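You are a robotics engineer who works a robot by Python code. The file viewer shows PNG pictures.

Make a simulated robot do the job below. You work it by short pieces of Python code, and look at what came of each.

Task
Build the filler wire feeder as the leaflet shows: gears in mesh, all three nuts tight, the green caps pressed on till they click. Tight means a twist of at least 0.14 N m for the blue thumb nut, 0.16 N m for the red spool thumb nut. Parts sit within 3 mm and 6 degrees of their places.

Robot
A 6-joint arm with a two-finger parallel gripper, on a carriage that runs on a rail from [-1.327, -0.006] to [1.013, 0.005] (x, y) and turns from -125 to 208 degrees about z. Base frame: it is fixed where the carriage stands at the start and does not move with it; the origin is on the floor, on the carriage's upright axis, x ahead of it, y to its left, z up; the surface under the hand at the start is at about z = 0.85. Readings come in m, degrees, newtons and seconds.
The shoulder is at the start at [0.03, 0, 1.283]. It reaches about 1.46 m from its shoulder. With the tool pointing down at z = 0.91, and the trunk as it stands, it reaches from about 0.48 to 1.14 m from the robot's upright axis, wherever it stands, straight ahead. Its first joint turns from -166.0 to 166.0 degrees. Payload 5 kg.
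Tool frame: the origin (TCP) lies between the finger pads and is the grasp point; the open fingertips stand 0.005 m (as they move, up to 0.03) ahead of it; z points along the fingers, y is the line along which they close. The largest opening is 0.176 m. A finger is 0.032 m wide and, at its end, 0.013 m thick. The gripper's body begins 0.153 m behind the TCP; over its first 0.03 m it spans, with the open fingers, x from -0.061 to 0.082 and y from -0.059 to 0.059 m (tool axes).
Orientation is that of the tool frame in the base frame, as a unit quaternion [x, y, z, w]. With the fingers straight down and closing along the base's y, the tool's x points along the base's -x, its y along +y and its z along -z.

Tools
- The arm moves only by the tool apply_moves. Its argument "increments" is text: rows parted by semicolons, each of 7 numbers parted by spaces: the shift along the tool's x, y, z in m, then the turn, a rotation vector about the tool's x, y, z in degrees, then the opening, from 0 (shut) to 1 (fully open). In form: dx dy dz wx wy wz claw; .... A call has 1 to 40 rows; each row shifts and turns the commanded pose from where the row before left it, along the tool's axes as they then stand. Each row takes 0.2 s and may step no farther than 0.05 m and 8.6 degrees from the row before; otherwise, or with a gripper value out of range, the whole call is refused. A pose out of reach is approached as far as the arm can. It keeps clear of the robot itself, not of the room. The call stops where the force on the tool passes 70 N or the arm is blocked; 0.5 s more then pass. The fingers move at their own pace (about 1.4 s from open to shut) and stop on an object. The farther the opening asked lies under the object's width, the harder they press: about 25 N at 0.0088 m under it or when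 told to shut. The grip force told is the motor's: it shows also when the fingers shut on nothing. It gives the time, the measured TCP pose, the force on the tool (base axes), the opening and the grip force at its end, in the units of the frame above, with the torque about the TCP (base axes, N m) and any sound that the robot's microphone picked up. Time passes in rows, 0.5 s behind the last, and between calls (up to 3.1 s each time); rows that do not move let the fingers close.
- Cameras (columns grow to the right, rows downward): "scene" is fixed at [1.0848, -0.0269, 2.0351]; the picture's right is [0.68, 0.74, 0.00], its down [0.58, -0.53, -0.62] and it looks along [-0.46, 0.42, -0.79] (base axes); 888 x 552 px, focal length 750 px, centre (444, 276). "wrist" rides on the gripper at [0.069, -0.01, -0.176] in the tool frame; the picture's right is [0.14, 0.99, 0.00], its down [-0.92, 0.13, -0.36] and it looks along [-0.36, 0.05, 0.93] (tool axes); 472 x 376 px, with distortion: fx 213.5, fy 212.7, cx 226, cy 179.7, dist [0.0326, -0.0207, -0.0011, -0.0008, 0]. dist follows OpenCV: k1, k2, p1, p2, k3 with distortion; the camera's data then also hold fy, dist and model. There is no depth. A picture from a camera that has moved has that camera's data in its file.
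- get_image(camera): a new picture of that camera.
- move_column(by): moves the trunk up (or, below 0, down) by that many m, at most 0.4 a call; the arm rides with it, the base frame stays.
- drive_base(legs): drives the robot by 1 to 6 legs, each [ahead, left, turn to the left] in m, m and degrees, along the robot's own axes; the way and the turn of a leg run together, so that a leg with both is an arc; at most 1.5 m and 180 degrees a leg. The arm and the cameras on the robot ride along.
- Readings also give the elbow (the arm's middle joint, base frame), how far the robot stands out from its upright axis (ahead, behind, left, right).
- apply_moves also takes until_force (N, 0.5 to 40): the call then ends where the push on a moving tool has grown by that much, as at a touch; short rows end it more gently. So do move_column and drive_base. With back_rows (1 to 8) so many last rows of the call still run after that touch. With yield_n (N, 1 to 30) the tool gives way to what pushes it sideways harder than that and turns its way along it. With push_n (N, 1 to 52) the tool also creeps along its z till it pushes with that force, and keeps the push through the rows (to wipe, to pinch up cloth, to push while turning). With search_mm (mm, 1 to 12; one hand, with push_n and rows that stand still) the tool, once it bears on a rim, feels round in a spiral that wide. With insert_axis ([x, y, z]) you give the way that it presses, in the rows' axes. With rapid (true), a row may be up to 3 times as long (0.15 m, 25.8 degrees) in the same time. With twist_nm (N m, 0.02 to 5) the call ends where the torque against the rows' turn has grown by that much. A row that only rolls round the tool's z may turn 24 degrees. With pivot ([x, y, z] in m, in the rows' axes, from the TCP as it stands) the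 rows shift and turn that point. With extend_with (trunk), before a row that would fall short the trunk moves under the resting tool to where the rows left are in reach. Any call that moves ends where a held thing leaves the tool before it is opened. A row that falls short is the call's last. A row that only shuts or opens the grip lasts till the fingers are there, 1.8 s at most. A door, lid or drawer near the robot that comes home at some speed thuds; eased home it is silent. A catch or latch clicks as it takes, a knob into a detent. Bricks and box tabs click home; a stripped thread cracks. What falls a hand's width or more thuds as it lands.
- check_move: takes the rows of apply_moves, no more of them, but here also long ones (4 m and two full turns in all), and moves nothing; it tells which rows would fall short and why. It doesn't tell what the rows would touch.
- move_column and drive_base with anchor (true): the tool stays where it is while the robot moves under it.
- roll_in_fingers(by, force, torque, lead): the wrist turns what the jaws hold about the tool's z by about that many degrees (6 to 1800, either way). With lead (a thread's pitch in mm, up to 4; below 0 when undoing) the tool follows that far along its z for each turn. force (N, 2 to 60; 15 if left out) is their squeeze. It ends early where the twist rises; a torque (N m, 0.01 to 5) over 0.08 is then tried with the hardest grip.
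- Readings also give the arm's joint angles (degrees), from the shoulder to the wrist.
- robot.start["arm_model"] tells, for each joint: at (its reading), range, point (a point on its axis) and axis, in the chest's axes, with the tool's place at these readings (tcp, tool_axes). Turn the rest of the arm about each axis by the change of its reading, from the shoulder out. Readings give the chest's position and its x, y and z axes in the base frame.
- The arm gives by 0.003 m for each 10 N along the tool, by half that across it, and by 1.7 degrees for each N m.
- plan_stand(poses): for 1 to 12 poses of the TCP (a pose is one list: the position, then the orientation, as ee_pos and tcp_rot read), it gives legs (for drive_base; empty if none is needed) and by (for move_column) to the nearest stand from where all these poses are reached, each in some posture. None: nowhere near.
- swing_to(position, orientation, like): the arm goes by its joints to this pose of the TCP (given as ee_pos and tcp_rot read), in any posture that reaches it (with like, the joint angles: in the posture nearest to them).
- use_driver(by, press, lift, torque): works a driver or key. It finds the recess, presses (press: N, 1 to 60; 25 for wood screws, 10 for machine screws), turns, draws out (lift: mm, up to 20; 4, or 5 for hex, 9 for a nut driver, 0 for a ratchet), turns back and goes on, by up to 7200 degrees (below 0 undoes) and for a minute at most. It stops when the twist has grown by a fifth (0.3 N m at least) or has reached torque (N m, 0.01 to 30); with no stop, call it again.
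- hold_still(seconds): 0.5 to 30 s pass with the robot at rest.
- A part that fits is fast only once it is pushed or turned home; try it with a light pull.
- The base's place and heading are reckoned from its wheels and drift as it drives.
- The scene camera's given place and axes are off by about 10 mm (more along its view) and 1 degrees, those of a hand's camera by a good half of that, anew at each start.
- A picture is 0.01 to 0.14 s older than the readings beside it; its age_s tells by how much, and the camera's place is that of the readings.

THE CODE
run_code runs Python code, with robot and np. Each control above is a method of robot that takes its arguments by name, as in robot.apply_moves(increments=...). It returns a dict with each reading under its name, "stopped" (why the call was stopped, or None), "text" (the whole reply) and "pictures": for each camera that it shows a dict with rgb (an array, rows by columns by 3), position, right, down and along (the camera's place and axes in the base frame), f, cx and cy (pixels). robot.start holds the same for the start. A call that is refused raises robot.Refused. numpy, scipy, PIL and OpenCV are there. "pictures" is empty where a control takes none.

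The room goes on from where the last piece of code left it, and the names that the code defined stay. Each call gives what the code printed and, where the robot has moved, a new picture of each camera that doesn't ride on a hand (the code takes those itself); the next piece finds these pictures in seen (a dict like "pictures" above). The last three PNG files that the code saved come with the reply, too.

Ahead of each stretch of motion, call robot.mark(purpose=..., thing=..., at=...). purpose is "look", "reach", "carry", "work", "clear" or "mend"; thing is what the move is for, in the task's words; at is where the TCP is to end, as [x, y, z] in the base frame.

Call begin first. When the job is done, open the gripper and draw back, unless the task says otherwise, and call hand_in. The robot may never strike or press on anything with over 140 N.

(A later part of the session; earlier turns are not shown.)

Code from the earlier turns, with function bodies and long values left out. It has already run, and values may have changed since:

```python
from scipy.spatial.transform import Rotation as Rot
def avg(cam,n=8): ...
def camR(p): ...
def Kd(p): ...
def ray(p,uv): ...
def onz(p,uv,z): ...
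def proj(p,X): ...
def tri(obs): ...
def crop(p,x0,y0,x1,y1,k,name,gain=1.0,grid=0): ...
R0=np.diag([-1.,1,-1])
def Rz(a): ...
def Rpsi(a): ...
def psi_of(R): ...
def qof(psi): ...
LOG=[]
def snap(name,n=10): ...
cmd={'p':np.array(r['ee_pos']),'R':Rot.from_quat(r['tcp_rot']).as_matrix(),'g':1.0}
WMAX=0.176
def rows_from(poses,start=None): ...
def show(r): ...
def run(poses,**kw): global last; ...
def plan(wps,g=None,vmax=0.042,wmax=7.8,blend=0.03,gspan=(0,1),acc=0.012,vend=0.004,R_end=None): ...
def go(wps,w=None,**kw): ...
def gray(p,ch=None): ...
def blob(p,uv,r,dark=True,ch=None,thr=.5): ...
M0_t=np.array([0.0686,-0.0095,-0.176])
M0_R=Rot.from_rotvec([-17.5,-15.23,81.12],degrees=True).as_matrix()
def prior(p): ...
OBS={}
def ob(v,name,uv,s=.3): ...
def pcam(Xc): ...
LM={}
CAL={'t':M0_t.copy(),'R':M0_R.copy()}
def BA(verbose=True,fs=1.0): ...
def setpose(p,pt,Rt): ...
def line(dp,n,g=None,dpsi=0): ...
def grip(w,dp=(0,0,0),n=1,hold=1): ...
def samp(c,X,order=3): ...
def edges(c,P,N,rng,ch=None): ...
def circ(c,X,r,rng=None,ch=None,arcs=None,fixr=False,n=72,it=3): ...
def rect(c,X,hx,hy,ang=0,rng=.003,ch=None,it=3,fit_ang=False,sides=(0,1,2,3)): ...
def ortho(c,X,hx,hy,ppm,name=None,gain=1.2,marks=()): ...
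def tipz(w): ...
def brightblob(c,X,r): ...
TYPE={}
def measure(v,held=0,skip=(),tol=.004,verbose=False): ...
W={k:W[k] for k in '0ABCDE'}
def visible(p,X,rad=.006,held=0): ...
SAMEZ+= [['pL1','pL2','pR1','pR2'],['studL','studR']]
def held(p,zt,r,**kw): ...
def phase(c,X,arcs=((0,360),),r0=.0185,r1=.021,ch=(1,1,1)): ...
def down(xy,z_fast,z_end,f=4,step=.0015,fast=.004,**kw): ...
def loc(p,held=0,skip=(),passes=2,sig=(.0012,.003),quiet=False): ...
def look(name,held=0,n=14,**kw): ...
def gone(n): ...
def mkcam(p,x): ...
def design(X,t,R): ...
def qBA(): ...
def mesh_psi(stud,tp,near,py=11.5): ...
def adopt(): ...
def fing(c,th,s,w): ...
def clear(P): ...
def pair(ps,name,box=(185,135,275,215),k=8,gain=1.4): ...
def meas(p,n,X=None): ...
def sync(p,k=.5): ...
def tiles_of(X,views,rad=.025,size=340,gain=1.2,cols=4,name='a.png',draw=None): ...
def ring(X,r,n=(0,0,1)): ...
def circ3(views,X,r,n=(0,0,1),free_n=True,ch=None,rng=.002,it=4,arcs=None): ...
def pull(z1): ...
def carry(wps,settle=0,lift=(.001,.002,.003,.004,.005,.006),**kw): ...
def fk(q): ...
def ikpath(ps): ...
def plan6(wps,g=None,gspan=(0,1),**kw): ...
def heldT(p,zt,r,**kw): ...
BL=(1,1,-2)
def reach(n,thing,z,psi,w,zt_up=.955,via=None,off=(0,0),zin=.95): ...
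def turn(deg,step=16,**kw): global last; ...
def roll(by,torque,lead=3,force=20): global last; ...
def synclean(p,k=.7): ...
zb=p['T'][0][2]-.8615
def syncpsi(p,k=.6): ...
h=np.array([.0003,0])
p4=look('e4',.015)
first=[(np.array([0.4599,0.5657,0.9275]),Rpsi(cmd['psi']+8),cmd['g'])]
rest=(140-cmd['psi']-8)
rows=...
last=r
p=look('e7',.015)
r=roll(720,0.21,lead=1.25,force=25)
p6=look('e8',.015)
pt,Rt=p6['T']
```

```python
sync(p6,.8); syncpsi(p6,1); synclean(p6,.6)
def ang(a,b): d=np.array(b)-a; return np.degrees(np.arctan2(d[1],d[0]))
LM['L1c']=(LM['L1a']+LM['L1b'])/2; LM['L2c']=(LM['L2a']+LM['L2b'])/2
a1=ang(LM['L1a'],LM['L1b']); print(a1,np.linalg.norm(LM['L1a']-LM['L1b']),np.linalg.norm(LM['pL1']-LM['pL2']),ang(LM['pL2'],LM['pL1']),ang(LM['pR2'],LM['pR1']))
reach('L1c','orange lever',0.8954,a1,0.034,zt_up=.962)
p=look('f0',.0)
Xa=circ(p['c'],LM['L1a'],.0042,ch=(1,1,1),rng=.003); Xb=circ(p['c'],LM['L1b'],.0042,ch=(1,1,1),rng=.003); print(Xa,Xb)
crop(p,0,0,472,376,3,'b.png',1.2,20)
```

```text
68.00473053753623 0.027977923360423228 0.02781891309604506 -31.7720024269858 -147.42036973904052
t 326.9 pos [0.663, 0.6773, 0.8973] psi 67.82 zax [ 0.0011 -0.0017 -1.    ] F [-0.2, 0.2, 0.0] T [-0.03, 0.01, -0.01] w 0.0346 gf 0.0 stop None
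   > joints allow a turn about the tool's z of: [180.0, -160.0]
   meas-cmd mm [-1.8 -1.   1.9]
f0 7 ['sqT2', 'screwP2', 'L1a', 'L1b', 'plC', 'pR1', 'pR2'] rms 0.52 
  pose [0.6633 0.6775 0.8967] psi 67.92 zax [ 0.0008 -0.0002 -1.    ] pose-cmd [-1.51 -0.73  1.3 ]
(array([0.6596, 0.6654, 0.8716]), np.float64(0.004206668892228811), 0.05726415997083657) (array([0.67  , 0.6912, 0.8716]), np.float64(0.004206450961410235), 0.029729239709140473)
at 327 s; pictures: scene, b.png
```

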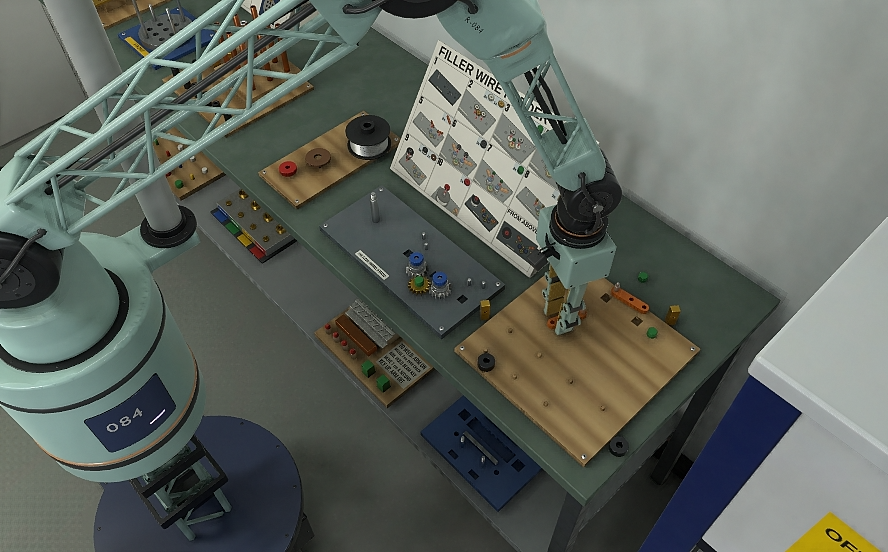

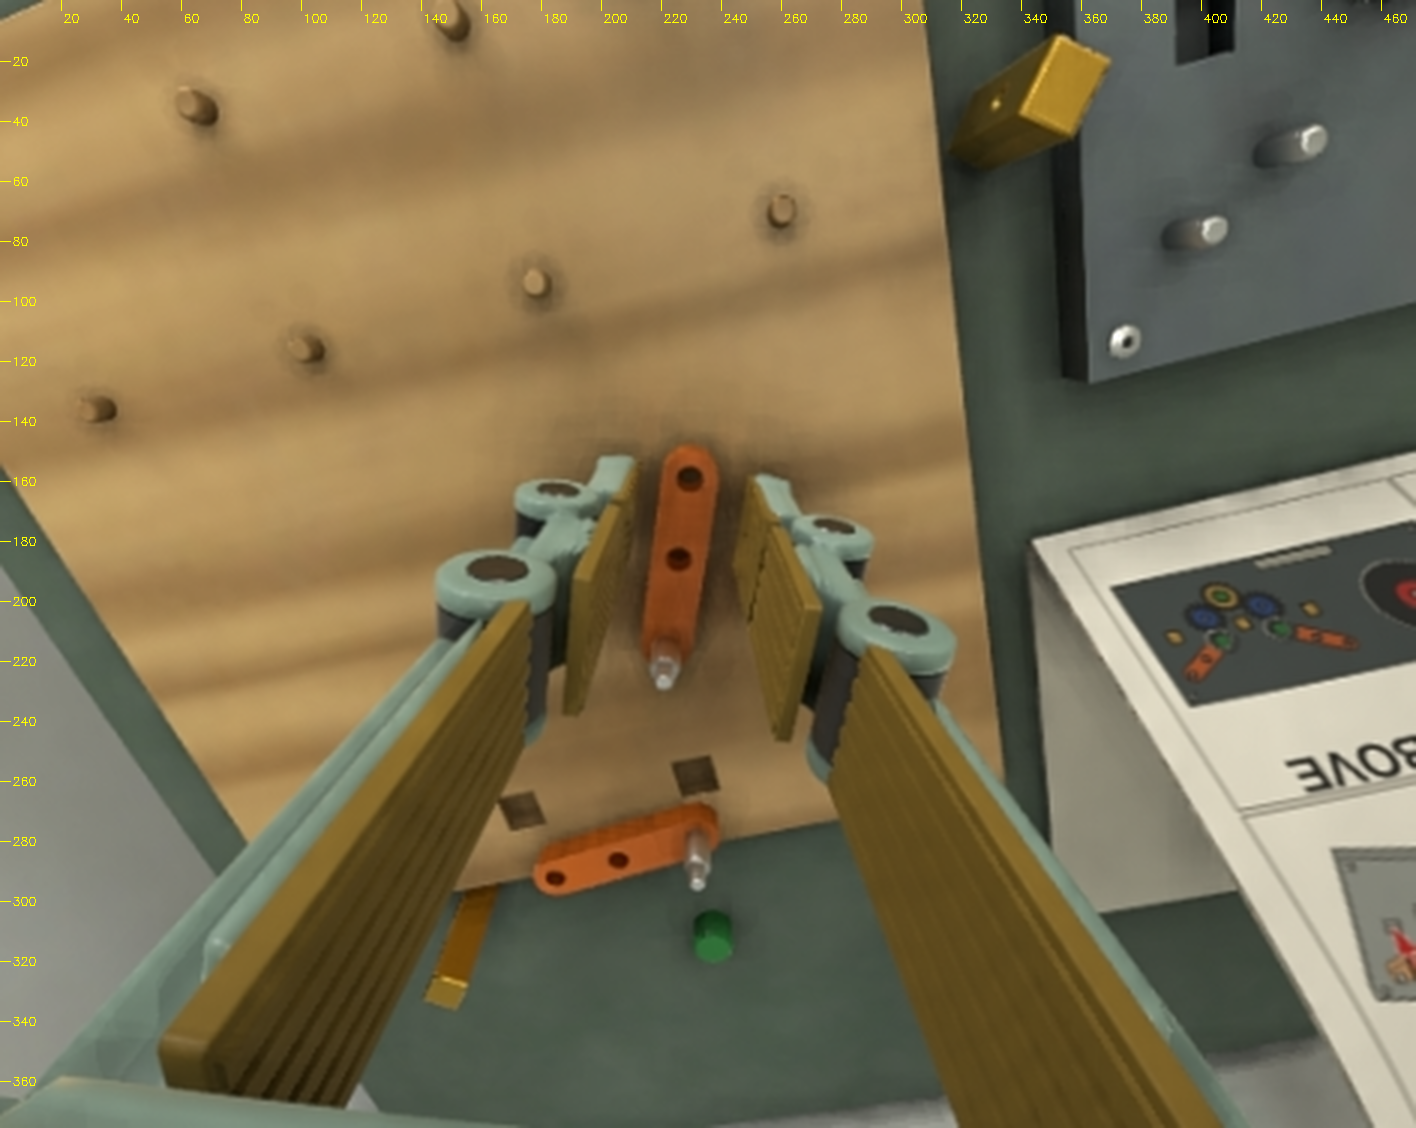

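```python
for v in W:
    if len(v)==2 and v!='V2': W[v]['sig']=[.0009]*3+[.003]*3
for k in [k for k in OBS if k[0] in('e5','a4','a6','V2')]: del OBS[k]
for n in('L1c','L2c','capA'): pass
import time; t0=time.time(); qBA(); print(time.time()-t0,[(n,LM[n]) for n in('pinY','studL','studR','pL1','pL2','pR1','pR2','sqL','sqM','sqR')])
# the lever's own pin: tip from several views
ob_=[(W['f0']['c'],(220.7,226.5)),(W['I']['c'],(216.8,85)),(W['b3']['c'],(52,105.2)),(W['S']['c'],(194.6,277.7))]
Xp,res=tri(ob_); u=(LM['L1b']-LM['L1a']); u/=np.linalg.norm(u); print('lever pin',Xp,res,(Xp-LM['L1b'])@u,np.cross(u,Xp-LM['L1b'])[2])
```

```text
mount [  67.1824   -8.6922 -170.8873] +- [0.1898 0.1882 0.408 ] rot [ 0.9498 -0.0088  0.1949] +- [0.0362 0.0381 0.0456] rms 0.1998979658312361
  big A screwT2 [0.94 0.38]
  big M pR2 [1.2  0.53]
6.0494325160980225 [('pinY', array([0.4264, 0.5421, 0.8823])), ('studL', array([0.3934, 0.5653, 0.9028])), ('studR', array([0.4598, 0.5656, 0.9027])), ('pL1', array([0.3645, 0.616 , 0.88  ])), ('pL2', array([0.3406, 0.6307, 0.88  ])), ('pR1', array([0.488 , 0.6166, 0.8797])), ('pR2', array([0.5116, 0.6316, 0.8799])), ('sqL', array([0.3483, 0.5816, 0.8656])), ('sqM', array([0.4264, 0.582 , 0.8657])), ('sqR', array([0.5043, 0.5824, 0.8656]))]
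lever pin [0.6828 0.7228 0.8924] [array([-0.1,  0.2]), array([-0.4, -0.1]), array([0.5, 0.1]), array([0. , 0.2])] 0.03408454814718735 -0.00012126500254152316
at 327 s; pictures: none, as the robot has not moved
```

```python
sync(p,.6); gone('L1a'); gone('L1b')
c=(LM['L1a']+LM['L1b'])/2
grip(0.008,dp=np.r_[c[:2],.8954]-cmd['p'],hold=2)
p=look('f1',.0); zt=p['T'][0][2]-.8716; zb=p['T'][0][2]-.8615
def heldAt(p,x,zt,r,**kw):
    Rc=R0@CAL['R']; c=dict(p['c']); c.pop('spl',None); c.update(position=R0@CAL['t'],right=Rc[:,0],down=Rc[:,1],along=Rc[:,2])
    Y,rr,q=circ(c,R0@np.array([x,0,zt]),r,**kw); return R0.T@Y,rr,q
ha=heldAt(p,.014,zt,.0042,ch=(1,0,-.5),rng=.003); hb=heldAt(p,-.014,zt,.0042,ch=(1,0,-.5),rng=.003); print(zt,ha,hb)
assert last['width']>.015
h=((ha[0]+hb[0])/2)[:2]; ps=ang(LM['pL2'],LM['pL1']); PC=(LM['pL1']+LM['pL2'])/2
tgt=PC-Rpsi(ps)@np.r_[h,0]; tgt[2]=0.8799+zb+.005
robot.mark(purpose='carry',thing='orange lever',at=[tgt[0],tgt[1],0.8657+zb])
carry([(np.r_[cmd['p'][:2],.955],66),(np.r_[tgt[:2],.962],ps),(tgt,ps)],blend=.018)
p2=look('f2',.0); ha2=heldAt(p2,.014,zt,.0042,ch=(1,0,-.5),rng=.003); hb2=heldAt(p2,-.014,zt,.0042,ch=(1,0,-.5),rng=.003); print(ha2,hb2)
pt,Rt=p2['T']; print('err',(LM['pL2']-(pt+Rt@np.r_[ha[0][:2],zb]))*1000,(LM['pL1']-(pt+Rt@np.r_[hb[0][:2],zb]))*1000)
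crop(p2,0,0,472,376,3,'b.png',1.2,20)
```

```text
t 327.9 pos [0.6631, 0.6791, 0.8964] psi 67.82 zax [ 0.0011 -0.0017 -1.    ] F [0.1, 0.0, -0.5] T [-0.04, -0.02, -0.02] w 0.0179 gf 21.5 stop None
   > mean force: [0.51, -0.12, -0.28]
   > joints allow a turn about the tool's z of: [180.0, -160.0]
   meas-cmd mm [-1.7  0.8  1. ]
f1 4 ['screwP2', 'plC', 'pR1', 'pR2'] rms 0.32 
  pose [0.6647 0.6788 0.8959] psi 67.93 zax [ 0.0014 -0.0004 -1.    ] pose-cmd [-0.06  0.58  0.46]
0.024262052385530475 (array([ 0.016 , -0.0001,  0.0243]), np.float64(0.003007652051476956), 0.18818711154647438) (array([-0.0135, -0.    ,  0.0243]), np.float64(0.004058557123213615), 0.08307260648635872)
t 333.9 pos [0.3535, 0.6241, 0.9174] psi -31.32 zax [-0.003  -0.0033 -1.    ] F [0.2, 0.0, 0.3] T [0.01, 0.0, 0.0] w 0.0179 gf 21.1 stop None
   > joints allow a turn about the tool's z of: [60.0, -280.0]
   meas-cmd mm [-0.1  1.3 -1.9]
f2 4 ['screwT3', 'screwT4', 'trD', 'labB'] rms 1.74 
  pose [0.353  0.6243 0.9185] psi -31.22 zax [-0.0033 -0.0016 -1.    ] pose-cmd [-0.54  1.58 -0.81]
(array([0.0155, 0.0006, 0.0243]), np.float64(0.00331192150051583), 0.11157863880185306) (array([-0.0143,  0.0001,  0.0243]), np.float64(0.003550778984059186), 0.13395221958280223)
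err [ 1.3545 -1.7882 -4.1474] [-0.035  -1.2447 -4.0792]
at 334 s; pictures: scene, b.png
```

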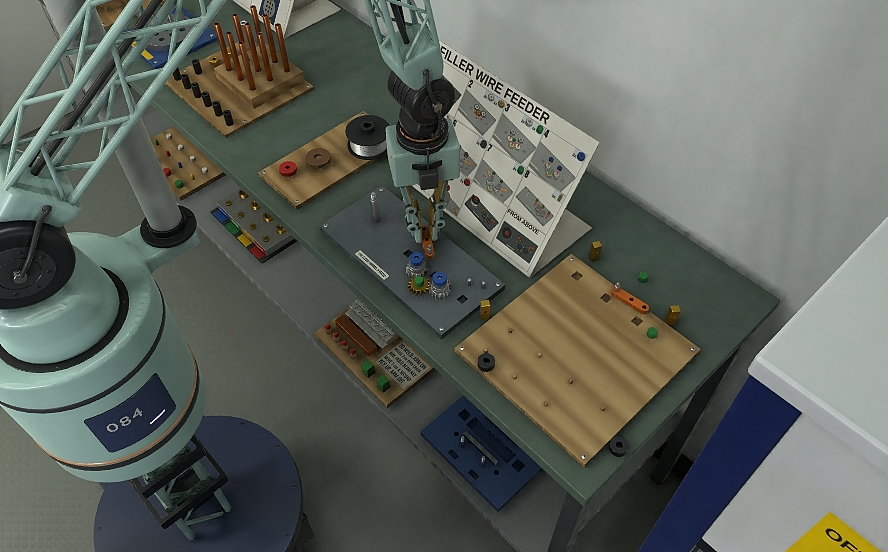

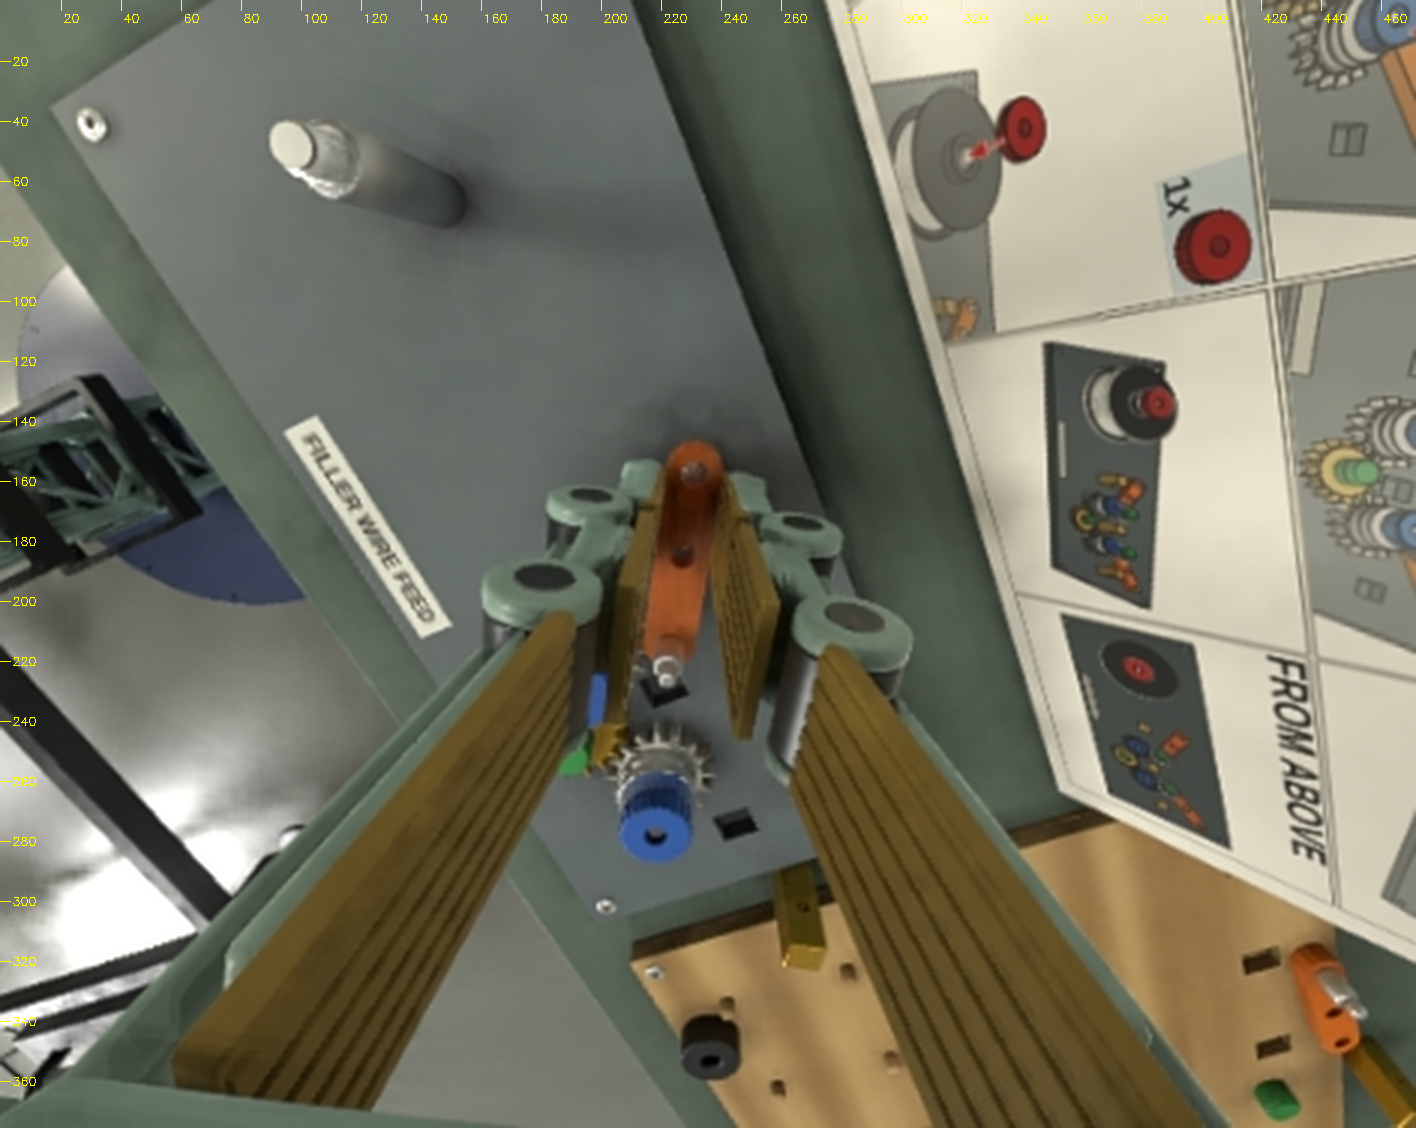

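```python
FORCE={}
_vis2=visible
def visible(p,X,rad=.006,held=0):
    for n in FORCE.get(p['name'],()):
        if n in LM and X is LM[n]: return True
    return _vis2(p,X,rad,held)
FORCE['f2']=['labA','labB','sqR','screwP1','screwT3','sqT1','sqT2','blk1']
loc(p2,skip=('screwT4','trD'))
X3,res=tri([(p2['c'],(30,41.3)),(W['F']['c'],(230.8,322))]); print('screwP3',X3,res)
X4,res=tri([(W['V']['c'],(43.3,254)),(W['P']['c'],(243,302)),(W['K']['c'],(284,347))]); print('screwP4',X4,res)
Xs,res=tri([(p2['c'],(96.3,47.7)),(W['F']['c'],(159.3,347.8)),(W['P']['c'],(276,311.3))]); print('spindle',Xs,res)
h=np.array([.0004,0]); pt,Rt=p2['T']
print('err',(LM['pL2']-(pt+Rt@np.r_[h+[.014,0],zb]))*1000,(LM['pL1']-(pt+Rt@np.r_[h-[.014,0],zb]))*1000)
tiles_of(LM['pL1']/2+LM['pL2']/2,['f2'],rad=.03,size=900,cols=1,gain=1.8,draw=[ring(LM['pL1'],.0035),ring(LM['pL2'],.0035),ring(pt+Rt@[.0144,0,zt],.0042),ring(pt+Rt@[-.0136,0,zt],.0042)])
```

```text
f2 7 ['sqR', 'sqT2', 'screwT3', 'screwP1', 'blk1', 'labA', 'labB'] rms 0.26 
  pose [0.3531 0.6246 0.9185] psi -31.22 zax [-0.0042 -0.0029 -1.    ] pose-cmd [-0.45  1.8  -0.8 ]
screwP3 [0.1767 0.5054 0.8664] [array([0.5, 0.1]), array([0.2, 0.2])]
screwP4 [0.1749 0.6561 0.8662] [array([-0.1,  0.1]), array([-0.1,  0.5]), array([ 0.1, -0.6])]
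spindle [0.2357 0.5909 0.9444] [array([0.4, 0. ]), array([-0. ,  0.3]), array([ 0. , -0.2])]
err [-0.1333 -1.1942 -4.1531] [-0.1526 -1.4104 -4.0873]
at 334 s; pictures: a.png
```

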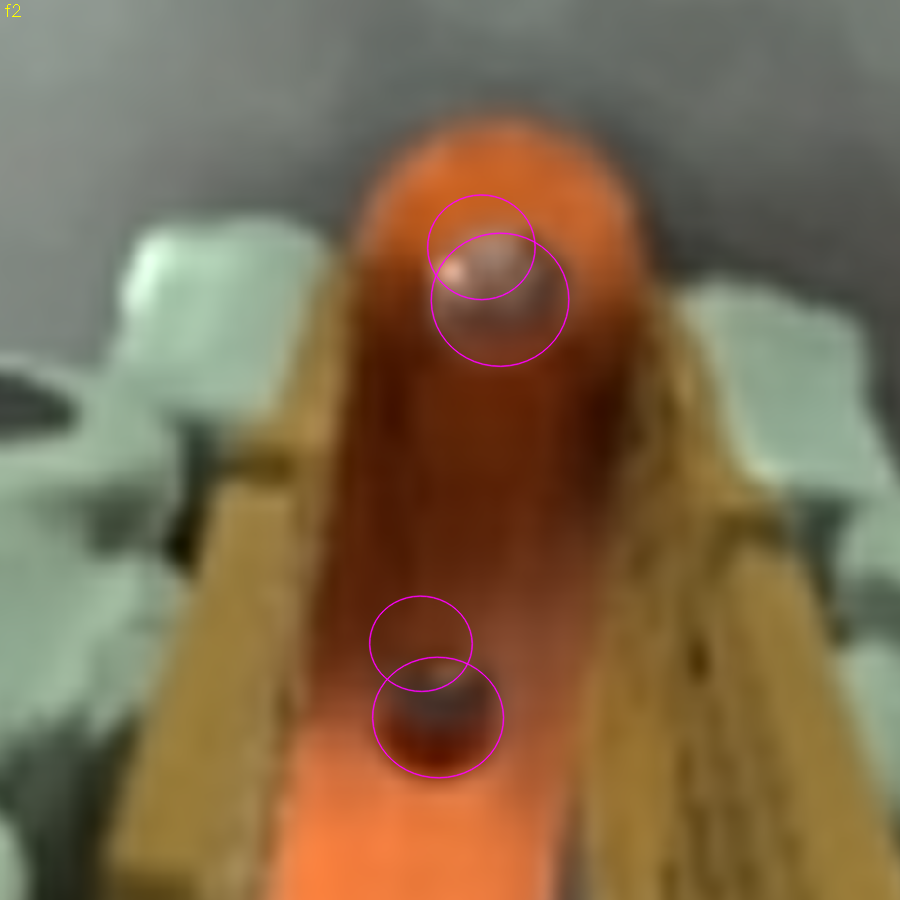

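```python
LM.update(screwP3=X3,screwP4=X4,spindle=Xs); TYPE['screwP3']=TYPE['screwP4']=('screw',.0042); SAMEZ[3]+=['screwP3','screwP4']
for v,n in[('f2','screwP3'),('F','screwP3'),('G','screwP3'),('H','screwP3'),('V','screwP4'),('P','screwP4'),('K','screwP4'),('X','screwP4')]:
    Y,ok,s,_=meas(W[v],n); ob(v,n,proj(W[v]['c'],Y),.45)
for v,uv in[('f2',(96.3,47.7)),('F',(159.3,347.8)),('P',(276,311.3))]: ob(v,'spindle',uv,.5)
sync(p2,.75); syncpsi(p2,.7)
tgt=PC-Rpsi(ps)@np.r_[h,0]
def fixR(psi):
    cmd['Rwant']=Rpsi(psi)
def down(xy,z_fast,z_end,f=4,step=.0015,fast=.004,psi=None,**kw):
    p0=cmd['p']; ps=[]; xy=np.array(xy[:2],float); R_=cmd['R'] if psi is None else Rpsi(psi)
    n=max(1,int(np.ceil((p0[2]-z_fast)/fast-1e-6)))
    for i in range(n): ps.append((np.r_[xy,p0[2]+(z_fast-p0[2])*(i+1)/n],R_,cmd['g']))
    m=int(np.ceil((z_fast-z_end)/step-1e-6))
    for i in range(m): ps.append((np.r_[xy,z_fast+(z_end-z_fast)*(i+1)/m],R_,cmd['g']))
    r=run(ps,until_force=f,**kw)
    if psi is not None: cmd['psi']=psi
    if r['stopped']:
        c=robot.get_image(camera='wrist')['pictures']['wrist']
        z2=(c['position']-camR(c)@M0_R.T@M0_t)[2]
        cmd['p'][2]=(r['ee_pos'][2]+z2)/2; print('   stop z',r['ee_pos'][2],round(z2,4))
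    return r
r=down(tgt,0.9172,0.896,f=7,step=.0016,psi=ps)
FORCE['f3']=FORCE['f2']; p3=look('f3',.0,skip=('screwT4','trD')); pt,Rt=p3['T']; print('bottom',pt+Rt@np.r_[h,zb],PC)
pair([p2,p3],'a.png',box=(170,130,280,250),k=6,gain=1.6)
```

```text
t 337.5 pos [0.3535, 0.6227, 0.9002] psi -31.80 zax [ 0.0016  0.0058 -1.    ] F [-0.8, 0.5, 0.3] T [-0.04, 0.07, 0.02] w 0.0179 gf 21.7 stop stopped in row 15: the force on the tool changed by as much as was asked; the commanded pose now lies on the row's line, as far along as the tool got
   > joints allow a turn about the tool's z of: [60.0, -280.0]
   > stopped in row 15: the force on the tool changed by as much as was asked; the commanded pose now lies on the row's line, as far along as the tool got
   meas-cmd mm [ 0.6 -0.5  4.2]
   stop z 0.9002 0.8992
f3 8 ['sqM', 'sqR', 'sqT2', 'screwT3', 'screwP1', 'blk1', 'labA', 'labB'] rms 0.39 
  pose [0.3532 0.6235 0.9001] psi -31.75 zax [ 0.0008  0.0031 -1.    ] pose-cmd [0.35 0.32 0.38]
bottom [0.3529 0.6238 0.8657] [0.3525 0.6234 0.88  ]
at 338 s; pictures: scene, a.png
```

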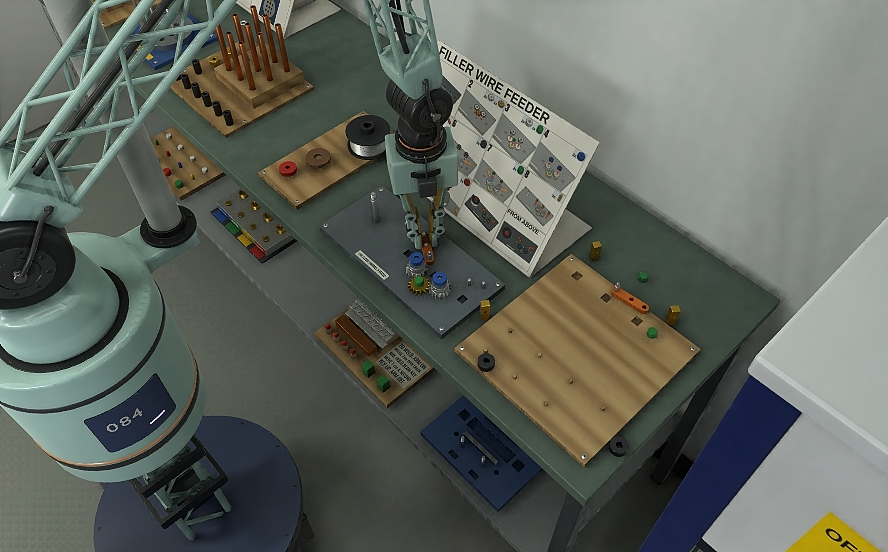

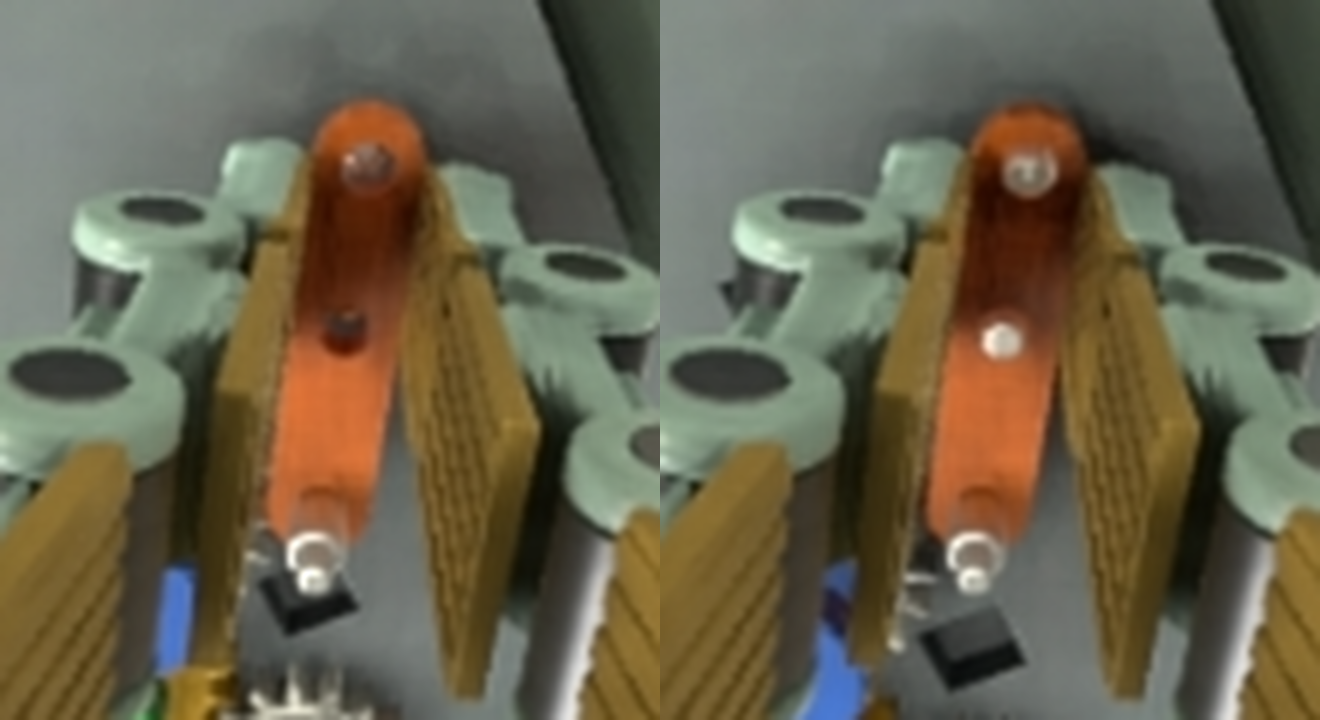

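```python
LEAF=np.array([[x,.722+.145*t,.851+.268*t] for x in np.linspace(.13,.551,44) for t in np.linspace(0,1,40)])
def leafgap(ps):
    """least gap between the leaflet and a box model of the hand"""
    best=1
    for p,R,g in ps:
        Q=(LEAF-p)@R; w=g*WMAX
        for lo,hi in [((-.02,-w/2-.03,-.09),(.02,w/2+.03,.032)),((-.022,-max(.059,w/2+.03),-.153),(.022,max(.059,w/2+.03),-.09)),((-.065,-.062,-.30),(.105,.062,-.15))]:
            d=np.linalg.norm(np.maximum(np.maximum(np.array(lo)-Q,Q-np.array(hi)),0),axis=1).min(); best=min(best,d)
    return best
robot.mark(purpose='clear',thing='orange lever',at=[0.353,0.6233,0.96])
grip(0.032)
FORCE['f4']=FORCE['f2']; p4=look('f4',.0,skip=('screwT4','trD')); sync(p4,.4); syncpsi(p4,.4)
for n in('pL1','pL2'): TYPE.pop(n,None)
LM['L2c']=(LM['L2a']+LM['L2b'])/2; a2=ang(LM['L2b'],LM['L2a']); print(a2)
gx,gy=LM['L2c'][:2]
wps=[(np.r_[cmd['p'][:2],.962],cmd['psi']),([.62,.68,.96],-8),([gx,gy,.95],a2),([gx,gy,.8954],a2)]
ps_=plan(wps,.034/WMAX,blend=.04,vend=.003); print(leafgap(ps_))
assert leafgap(ps_)>.02
robot.mark(purpose='reach',thing='orange lever',at=[gx,gy,.8954])
go(wps,w=.034,blend=.026,vend=.003)
p=look('g0',.0)
Xa=circ(p['c'],LM['L2a'],.0042,ch=(1,1,1),rng=.003); Xb=circ(p['c'],LM['L2b'],.0042,ch=(1,1,1),rng=.003); print(Xa,Xb)
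crop(p,0,0,472,376,3,'b.png',1.2,20)
```

```text
t 338.1 pos [0.3535, 0.6235, 0.8988] psi -31.80 zax [ 0.0016  0.0058 -1.    ] F [-0.6, 0.6, 0.9] T [-0.01, 0.01, -0.01] w 0.0329 gf 0.1 stop None
   > mean force: [-0.2, 0.57, -0.09]
   > joints allow a turn about the tool's z of: [60.0, -280.0]
   meas-cmd mm [ 0.6  0.3 -0.9]
f4 11 ['sqM', 'sqR', 'sqT1', 'sqT2', 'screwT3', 'screwP1', 'blk1', 'labA', 'labB', 'pL1', 'pL2'] rms 0.72 
  pose [0.354  0.6227 0.9001] psi -31.74 zax [-0.0005  0.0035 -1.    ] pose-cmd [ 1.18 -0.51  0.38]
6.587897072016575
0.04313909129169342
t 342.2 pos [0.7407, 0.8138, 0.8963] psi 6.19 zax [ 0.0018  0.0041 -1.    ] F [0.6, -1.0, 0.3] T [0.06, 0.0, 0.02] w 0.0335 gf 0.1 stop None
   > joints allow a turn about the tool's z of: [120.0, -220.0]
   meas-cmd mm [ 0.  -1.6  0.9]
g0 3 ['sqT2', 'L2a', 'L2b'] rms 0.16 
  pose [0.7411 0.8141 0.8954] psi 6.33 zax [ 0.0013  0.0026 -1.    ] pose-cmd [ 0.48 -1.31 -0.05]
(array([0.7546, 0.817 , 0.8716]), np.float64(0.004229838062691953), 0.07672968352893064) (array([0.7268, 0.8139, 0.8716]), np.float64(0.0042477889144061825), 0.044471560980211516)
at 342 s; pictures: scene, b.png
```

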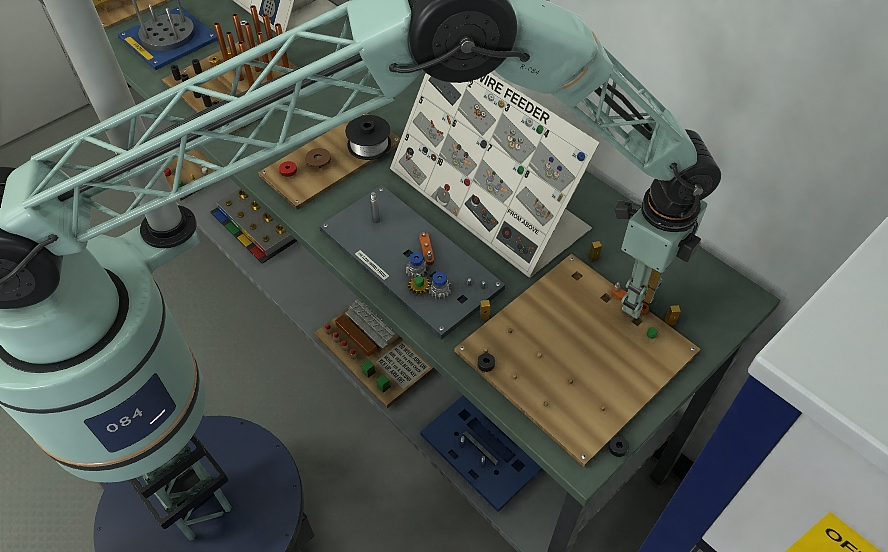

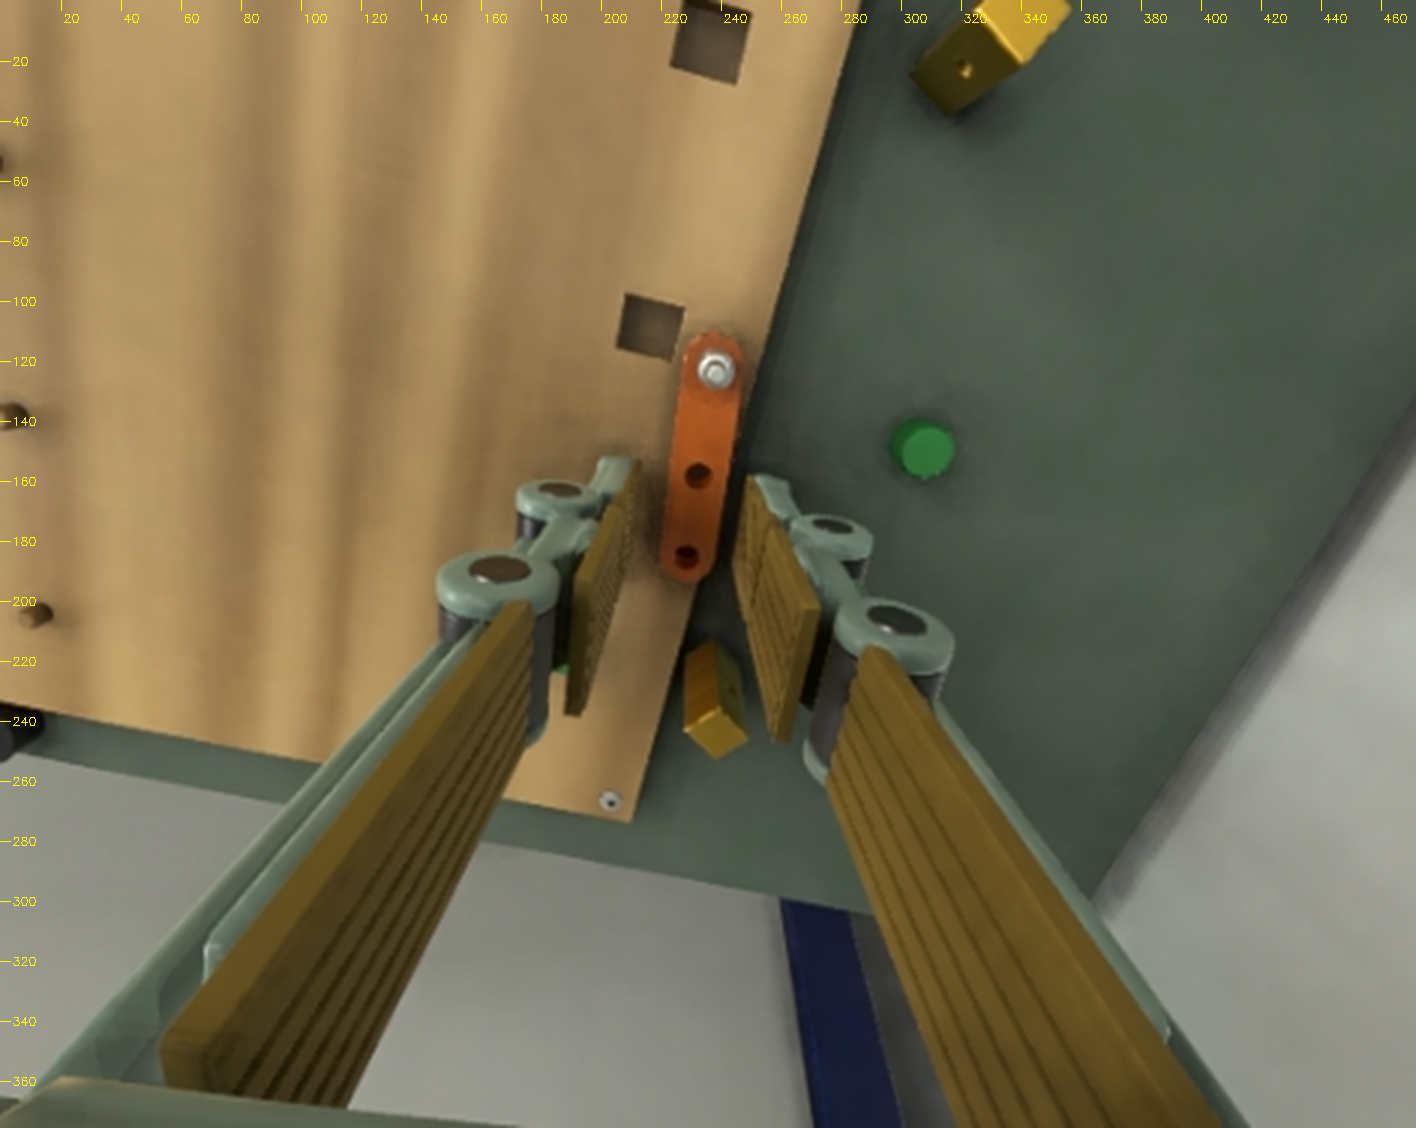

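```python
sync(p,.6); syncpsi(p,.5); gone('L2a'); gone('L2b')
c=(Xa[0]+Xb[0])/2
grip(0.008,dp=np.r_[c[:2],.8954]-cmd['p'],hold=2)
FORCE['g1']=['screwT2']; p=look('g1',.0); zt=p['T'][0][2]-.8716; zb=p['T'][0][2]-.8615
ha=heldAt(p,.014,zt,.0042,ch=(1,1,1),rng=.003); hb=heldAt(p,-.014,zt,.0042,ch=(1,1,1),rng=.003); print(zt,ha,hb,p['T'][1].T@(c-p['T'][0]))
assert last['width']>.015
good=[x[0][0]-s for x,s in((ha,.014),(hb,-.014)) if abs(x[1]-.0042)<.0004]+[(p['T'][1].T@(c-p['T'][0]))[0]]
h=np.array([np.mean(good),0]); print(good); ps=ang(LM['pR1'],LM['pR2']); PC=(LM['pR1']+LM['pR2'])/2
tgt=PC-Rpsi(ps)@np.r_[h,0]; tgt[2]=0.8799+zb+.005
wps=[(np.r_[cmd['p'][:2],.945],cmd['psi']),([.63,.69,.955],22),(np.r_[tgt[:2],.96],ps),(tgt,ps)]
print(leafgap(plan(wps))); assert leafgap(plan(wps))>.02
robot.mark(purpose='carry',thing='orange lever',at=[tgt[0],tgt[1],0.8657+zb])
carry(wps,blend=.018)
p2=look('g2',.0,skip=('pR1','pR2'))
pt,Rt=p2['T']; print('err',(LM['pR1']-(pt+Rt@np.r_[h+[.014,0],zb]))*1000,(LM['pR2']-(pt+Rt@np.r_[h-[.014,0],zb]))*1000)
crop(p2,0,0,472,376,3,'b.png',1.2,20)
```

```text
t 343.3 pos [0.7424, 0.8152, 0.8971] psi 6.19 zax [ 0.0018  0.0041 -1.    ] F [0.3, 0.9, 0.2] T [0.0, 0.01, 0.02] w 0.0181 gf 24.5 stop None
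   > mean force: [0.24, 0.2, 0.08]
   > joints allow a turn about the tool's z of: [120.0, -220.0]
   meas-cmd mm [ 1.7 -0.2  1.7]
g1 2 ['sqT2', 'screwT2'] rms 0.16 
  pose [0.7417 0.815  0.896 ] psi 6.40 zax [ 0.0012  0.0026 -1.    ] pose-cmd [ 1.06 -0.45  0.63]
0.02442702319726442 (array([0.0152, 0.0001, 0.0244]), np.float64(0.004081279176028975), 0.08775659066279465) (array([-0.013 , -0.    ,  0.0244]), np.float64(0.004249088530103614), 0.08658990781985794) [0.001  0.0005 0.0244]
[np.float64(0.0012315983101697445), np.float64(0.001005966637158802), np.float64(0.0010381968387606687)]
0.05313001474944788
t 348.3 pos [0.5011, 0.6237, 0.9186] psi 32.41 zax [ 0.0044 -0.0008 -1.    ] F [0.1, 0.9, -0.1] T [0.04, -0.01, 0.03] w 0.0181 gf 24.4 stop None
   > joints allow a turn about the tool's z of: [130.0, -210.0]
   meas-cmd mm [ 0.4 -1.  -0.8]
g2 7 ['sqM', 'sqR', 'sqT2', 'screwT3', 'screwP1', 'blk1', 'plD'] rms 0.39 
  pose [0.5015 0.6243 0.9194] psi 32.49 zax [ 0.0025 -0.0012 -1.    ] pose-cmd [ 0.81 -0.4   0.  ]
err [-0.8871  0.4666 -5.1864] [-0.9011  0.4141 -5.0509]
at 348 s; pictures: scene, b.png
```

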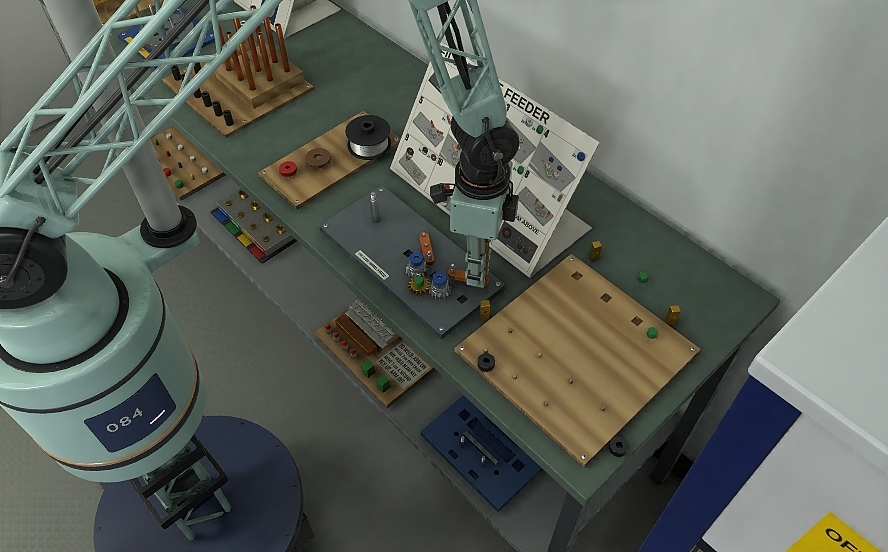

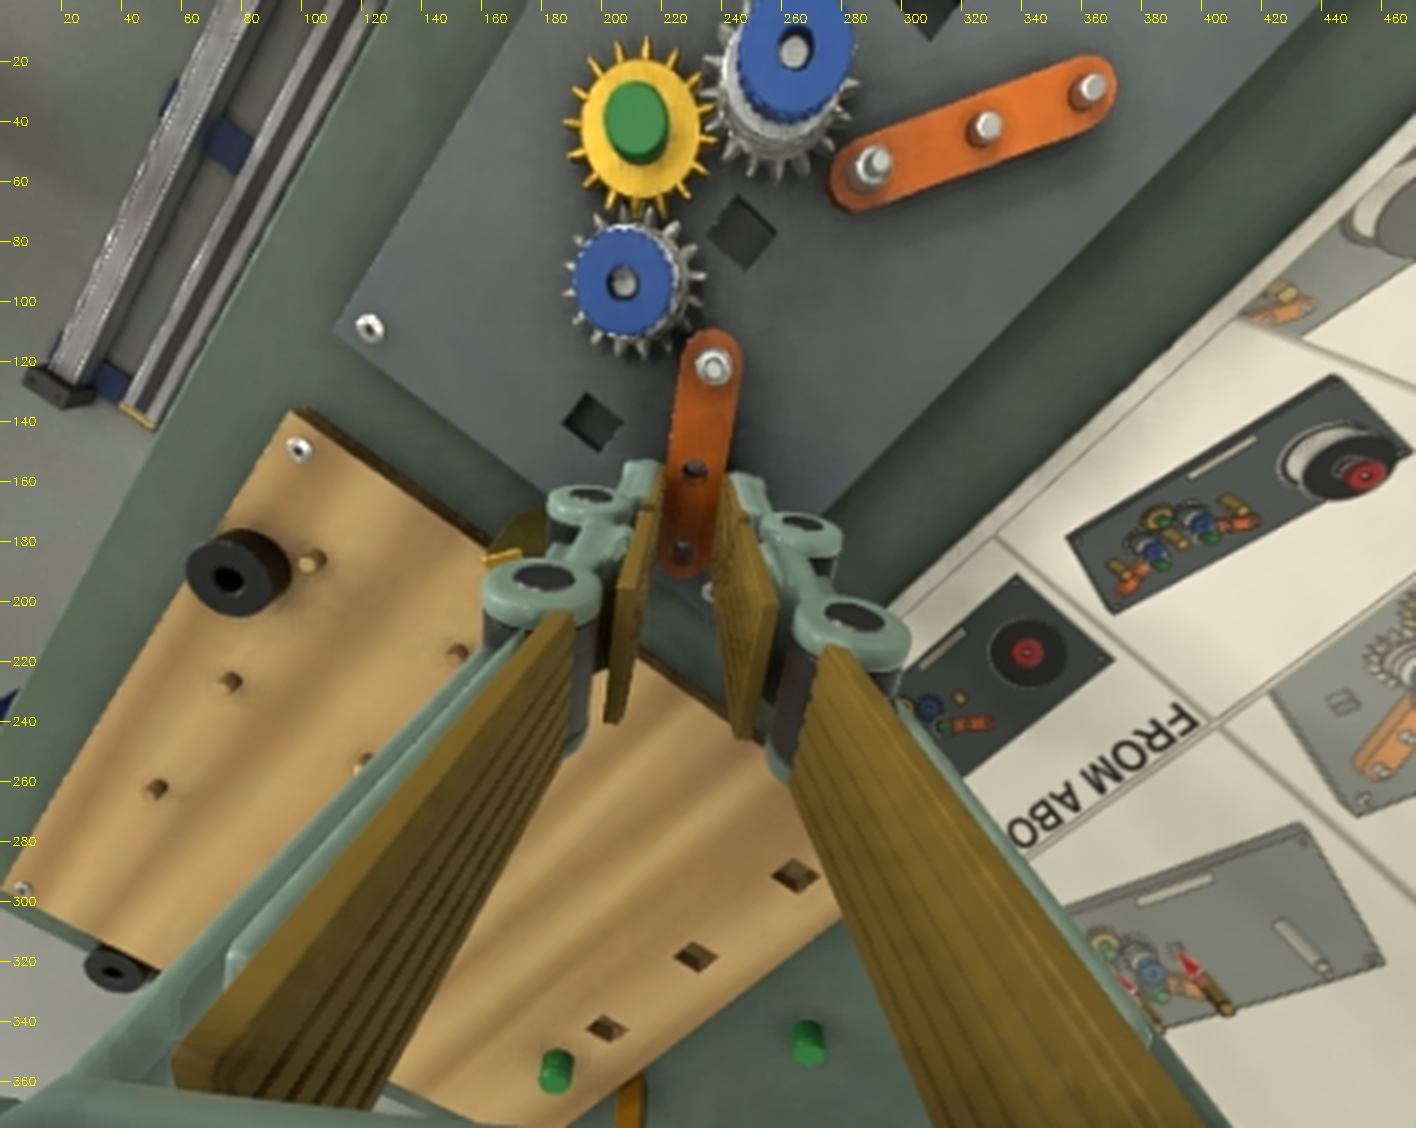

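```python
sync(p2,.6)
r=down(tgt,0.9172,0.896,f=7,step=.0016,psi=ps)
p3=look('g3',.0,skip=('pR1','pR2')); pt,Rt=p3['T']; print('bottom',pt+Rt@np.r_[h,zb],PC)
assert abs((pt+Rt@np.r_[h,zb])[2]-.8657)<.0015
robot.mark(purpose='clear',thing='orange lever',at=[0.5007,0.6247,0.96])
grip(0.03)
for n in('pR1','pR2'): TYPE.pop(n,None)
p4=look('g4',.0)
crop(p4,150,0,400,210,5,'b.png',1.3,10)
```

```text
t 351.9 pos [0.5013, 0.6247, 0.9006] psi 32.41 zax [ 0.005  -0.0027 -1.    ] F [0.8, 0.4, 0.3] T [0.05, 0.0, 0.0] w 0.0181 gf 24.7 stop stopped in row 15: the force on the tool changed by as much as was asked; the commanded pose now lies on the row's line, as far along as the tool got
   > joints allow a turn about the tool's z of: [140.0, -210.0]
   > stopped in row 15: the force on the tool changed by as much as was asked; the commanded pose now lies on the row's line, as far along as the tool got
   meas-cmd mm [ 0.6 -0.   4.6]
   stop z 0.9006 0.8996
g3 7 ['sqM', 'sqR', 'sqT2', 'screwT3', 'screwP1', 'blk1', 'plD'] rms 0.40 
  pose [0.5005 0.6244 0.9004] psi 32.48 zax [ 0.0031 -0.0017 -1.    ] pose-cmd [-0.22 -0.36  0.3 ]
bottom [0.4997 0.6237 0.8659] [0.4998 0.6241 0.8798]
t 352.4 pos [0.5012, 0.6247, 0.9006] psi 32.41 zax [ 0.005  -0.0027 -1.    ] F [0.1, 0.7, 0.5] T [-0.03, -0.04, 0.0] w 0.0294 gf 0.1 stop None
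   > mean force: [0.22, 0.07, 0.24]
   > joints allow a turn about the tool's z of: [140.0, -210.0]
   meas-cmd mm [ 0.5 -0.   0.5]
g4 6 ['sqM', 'sqT2', 'screwT3', 'screwP1', 'blk1', 'plD'] rms 0.36 
  pose [0.5004 0.6243 0.9003] psi 32.49 zax [ 0.0029 -0.0019 -1.    ] pose-cmd [-0.28 -0.39  0.21]
at 352 s; pictures: scene, b.png
```

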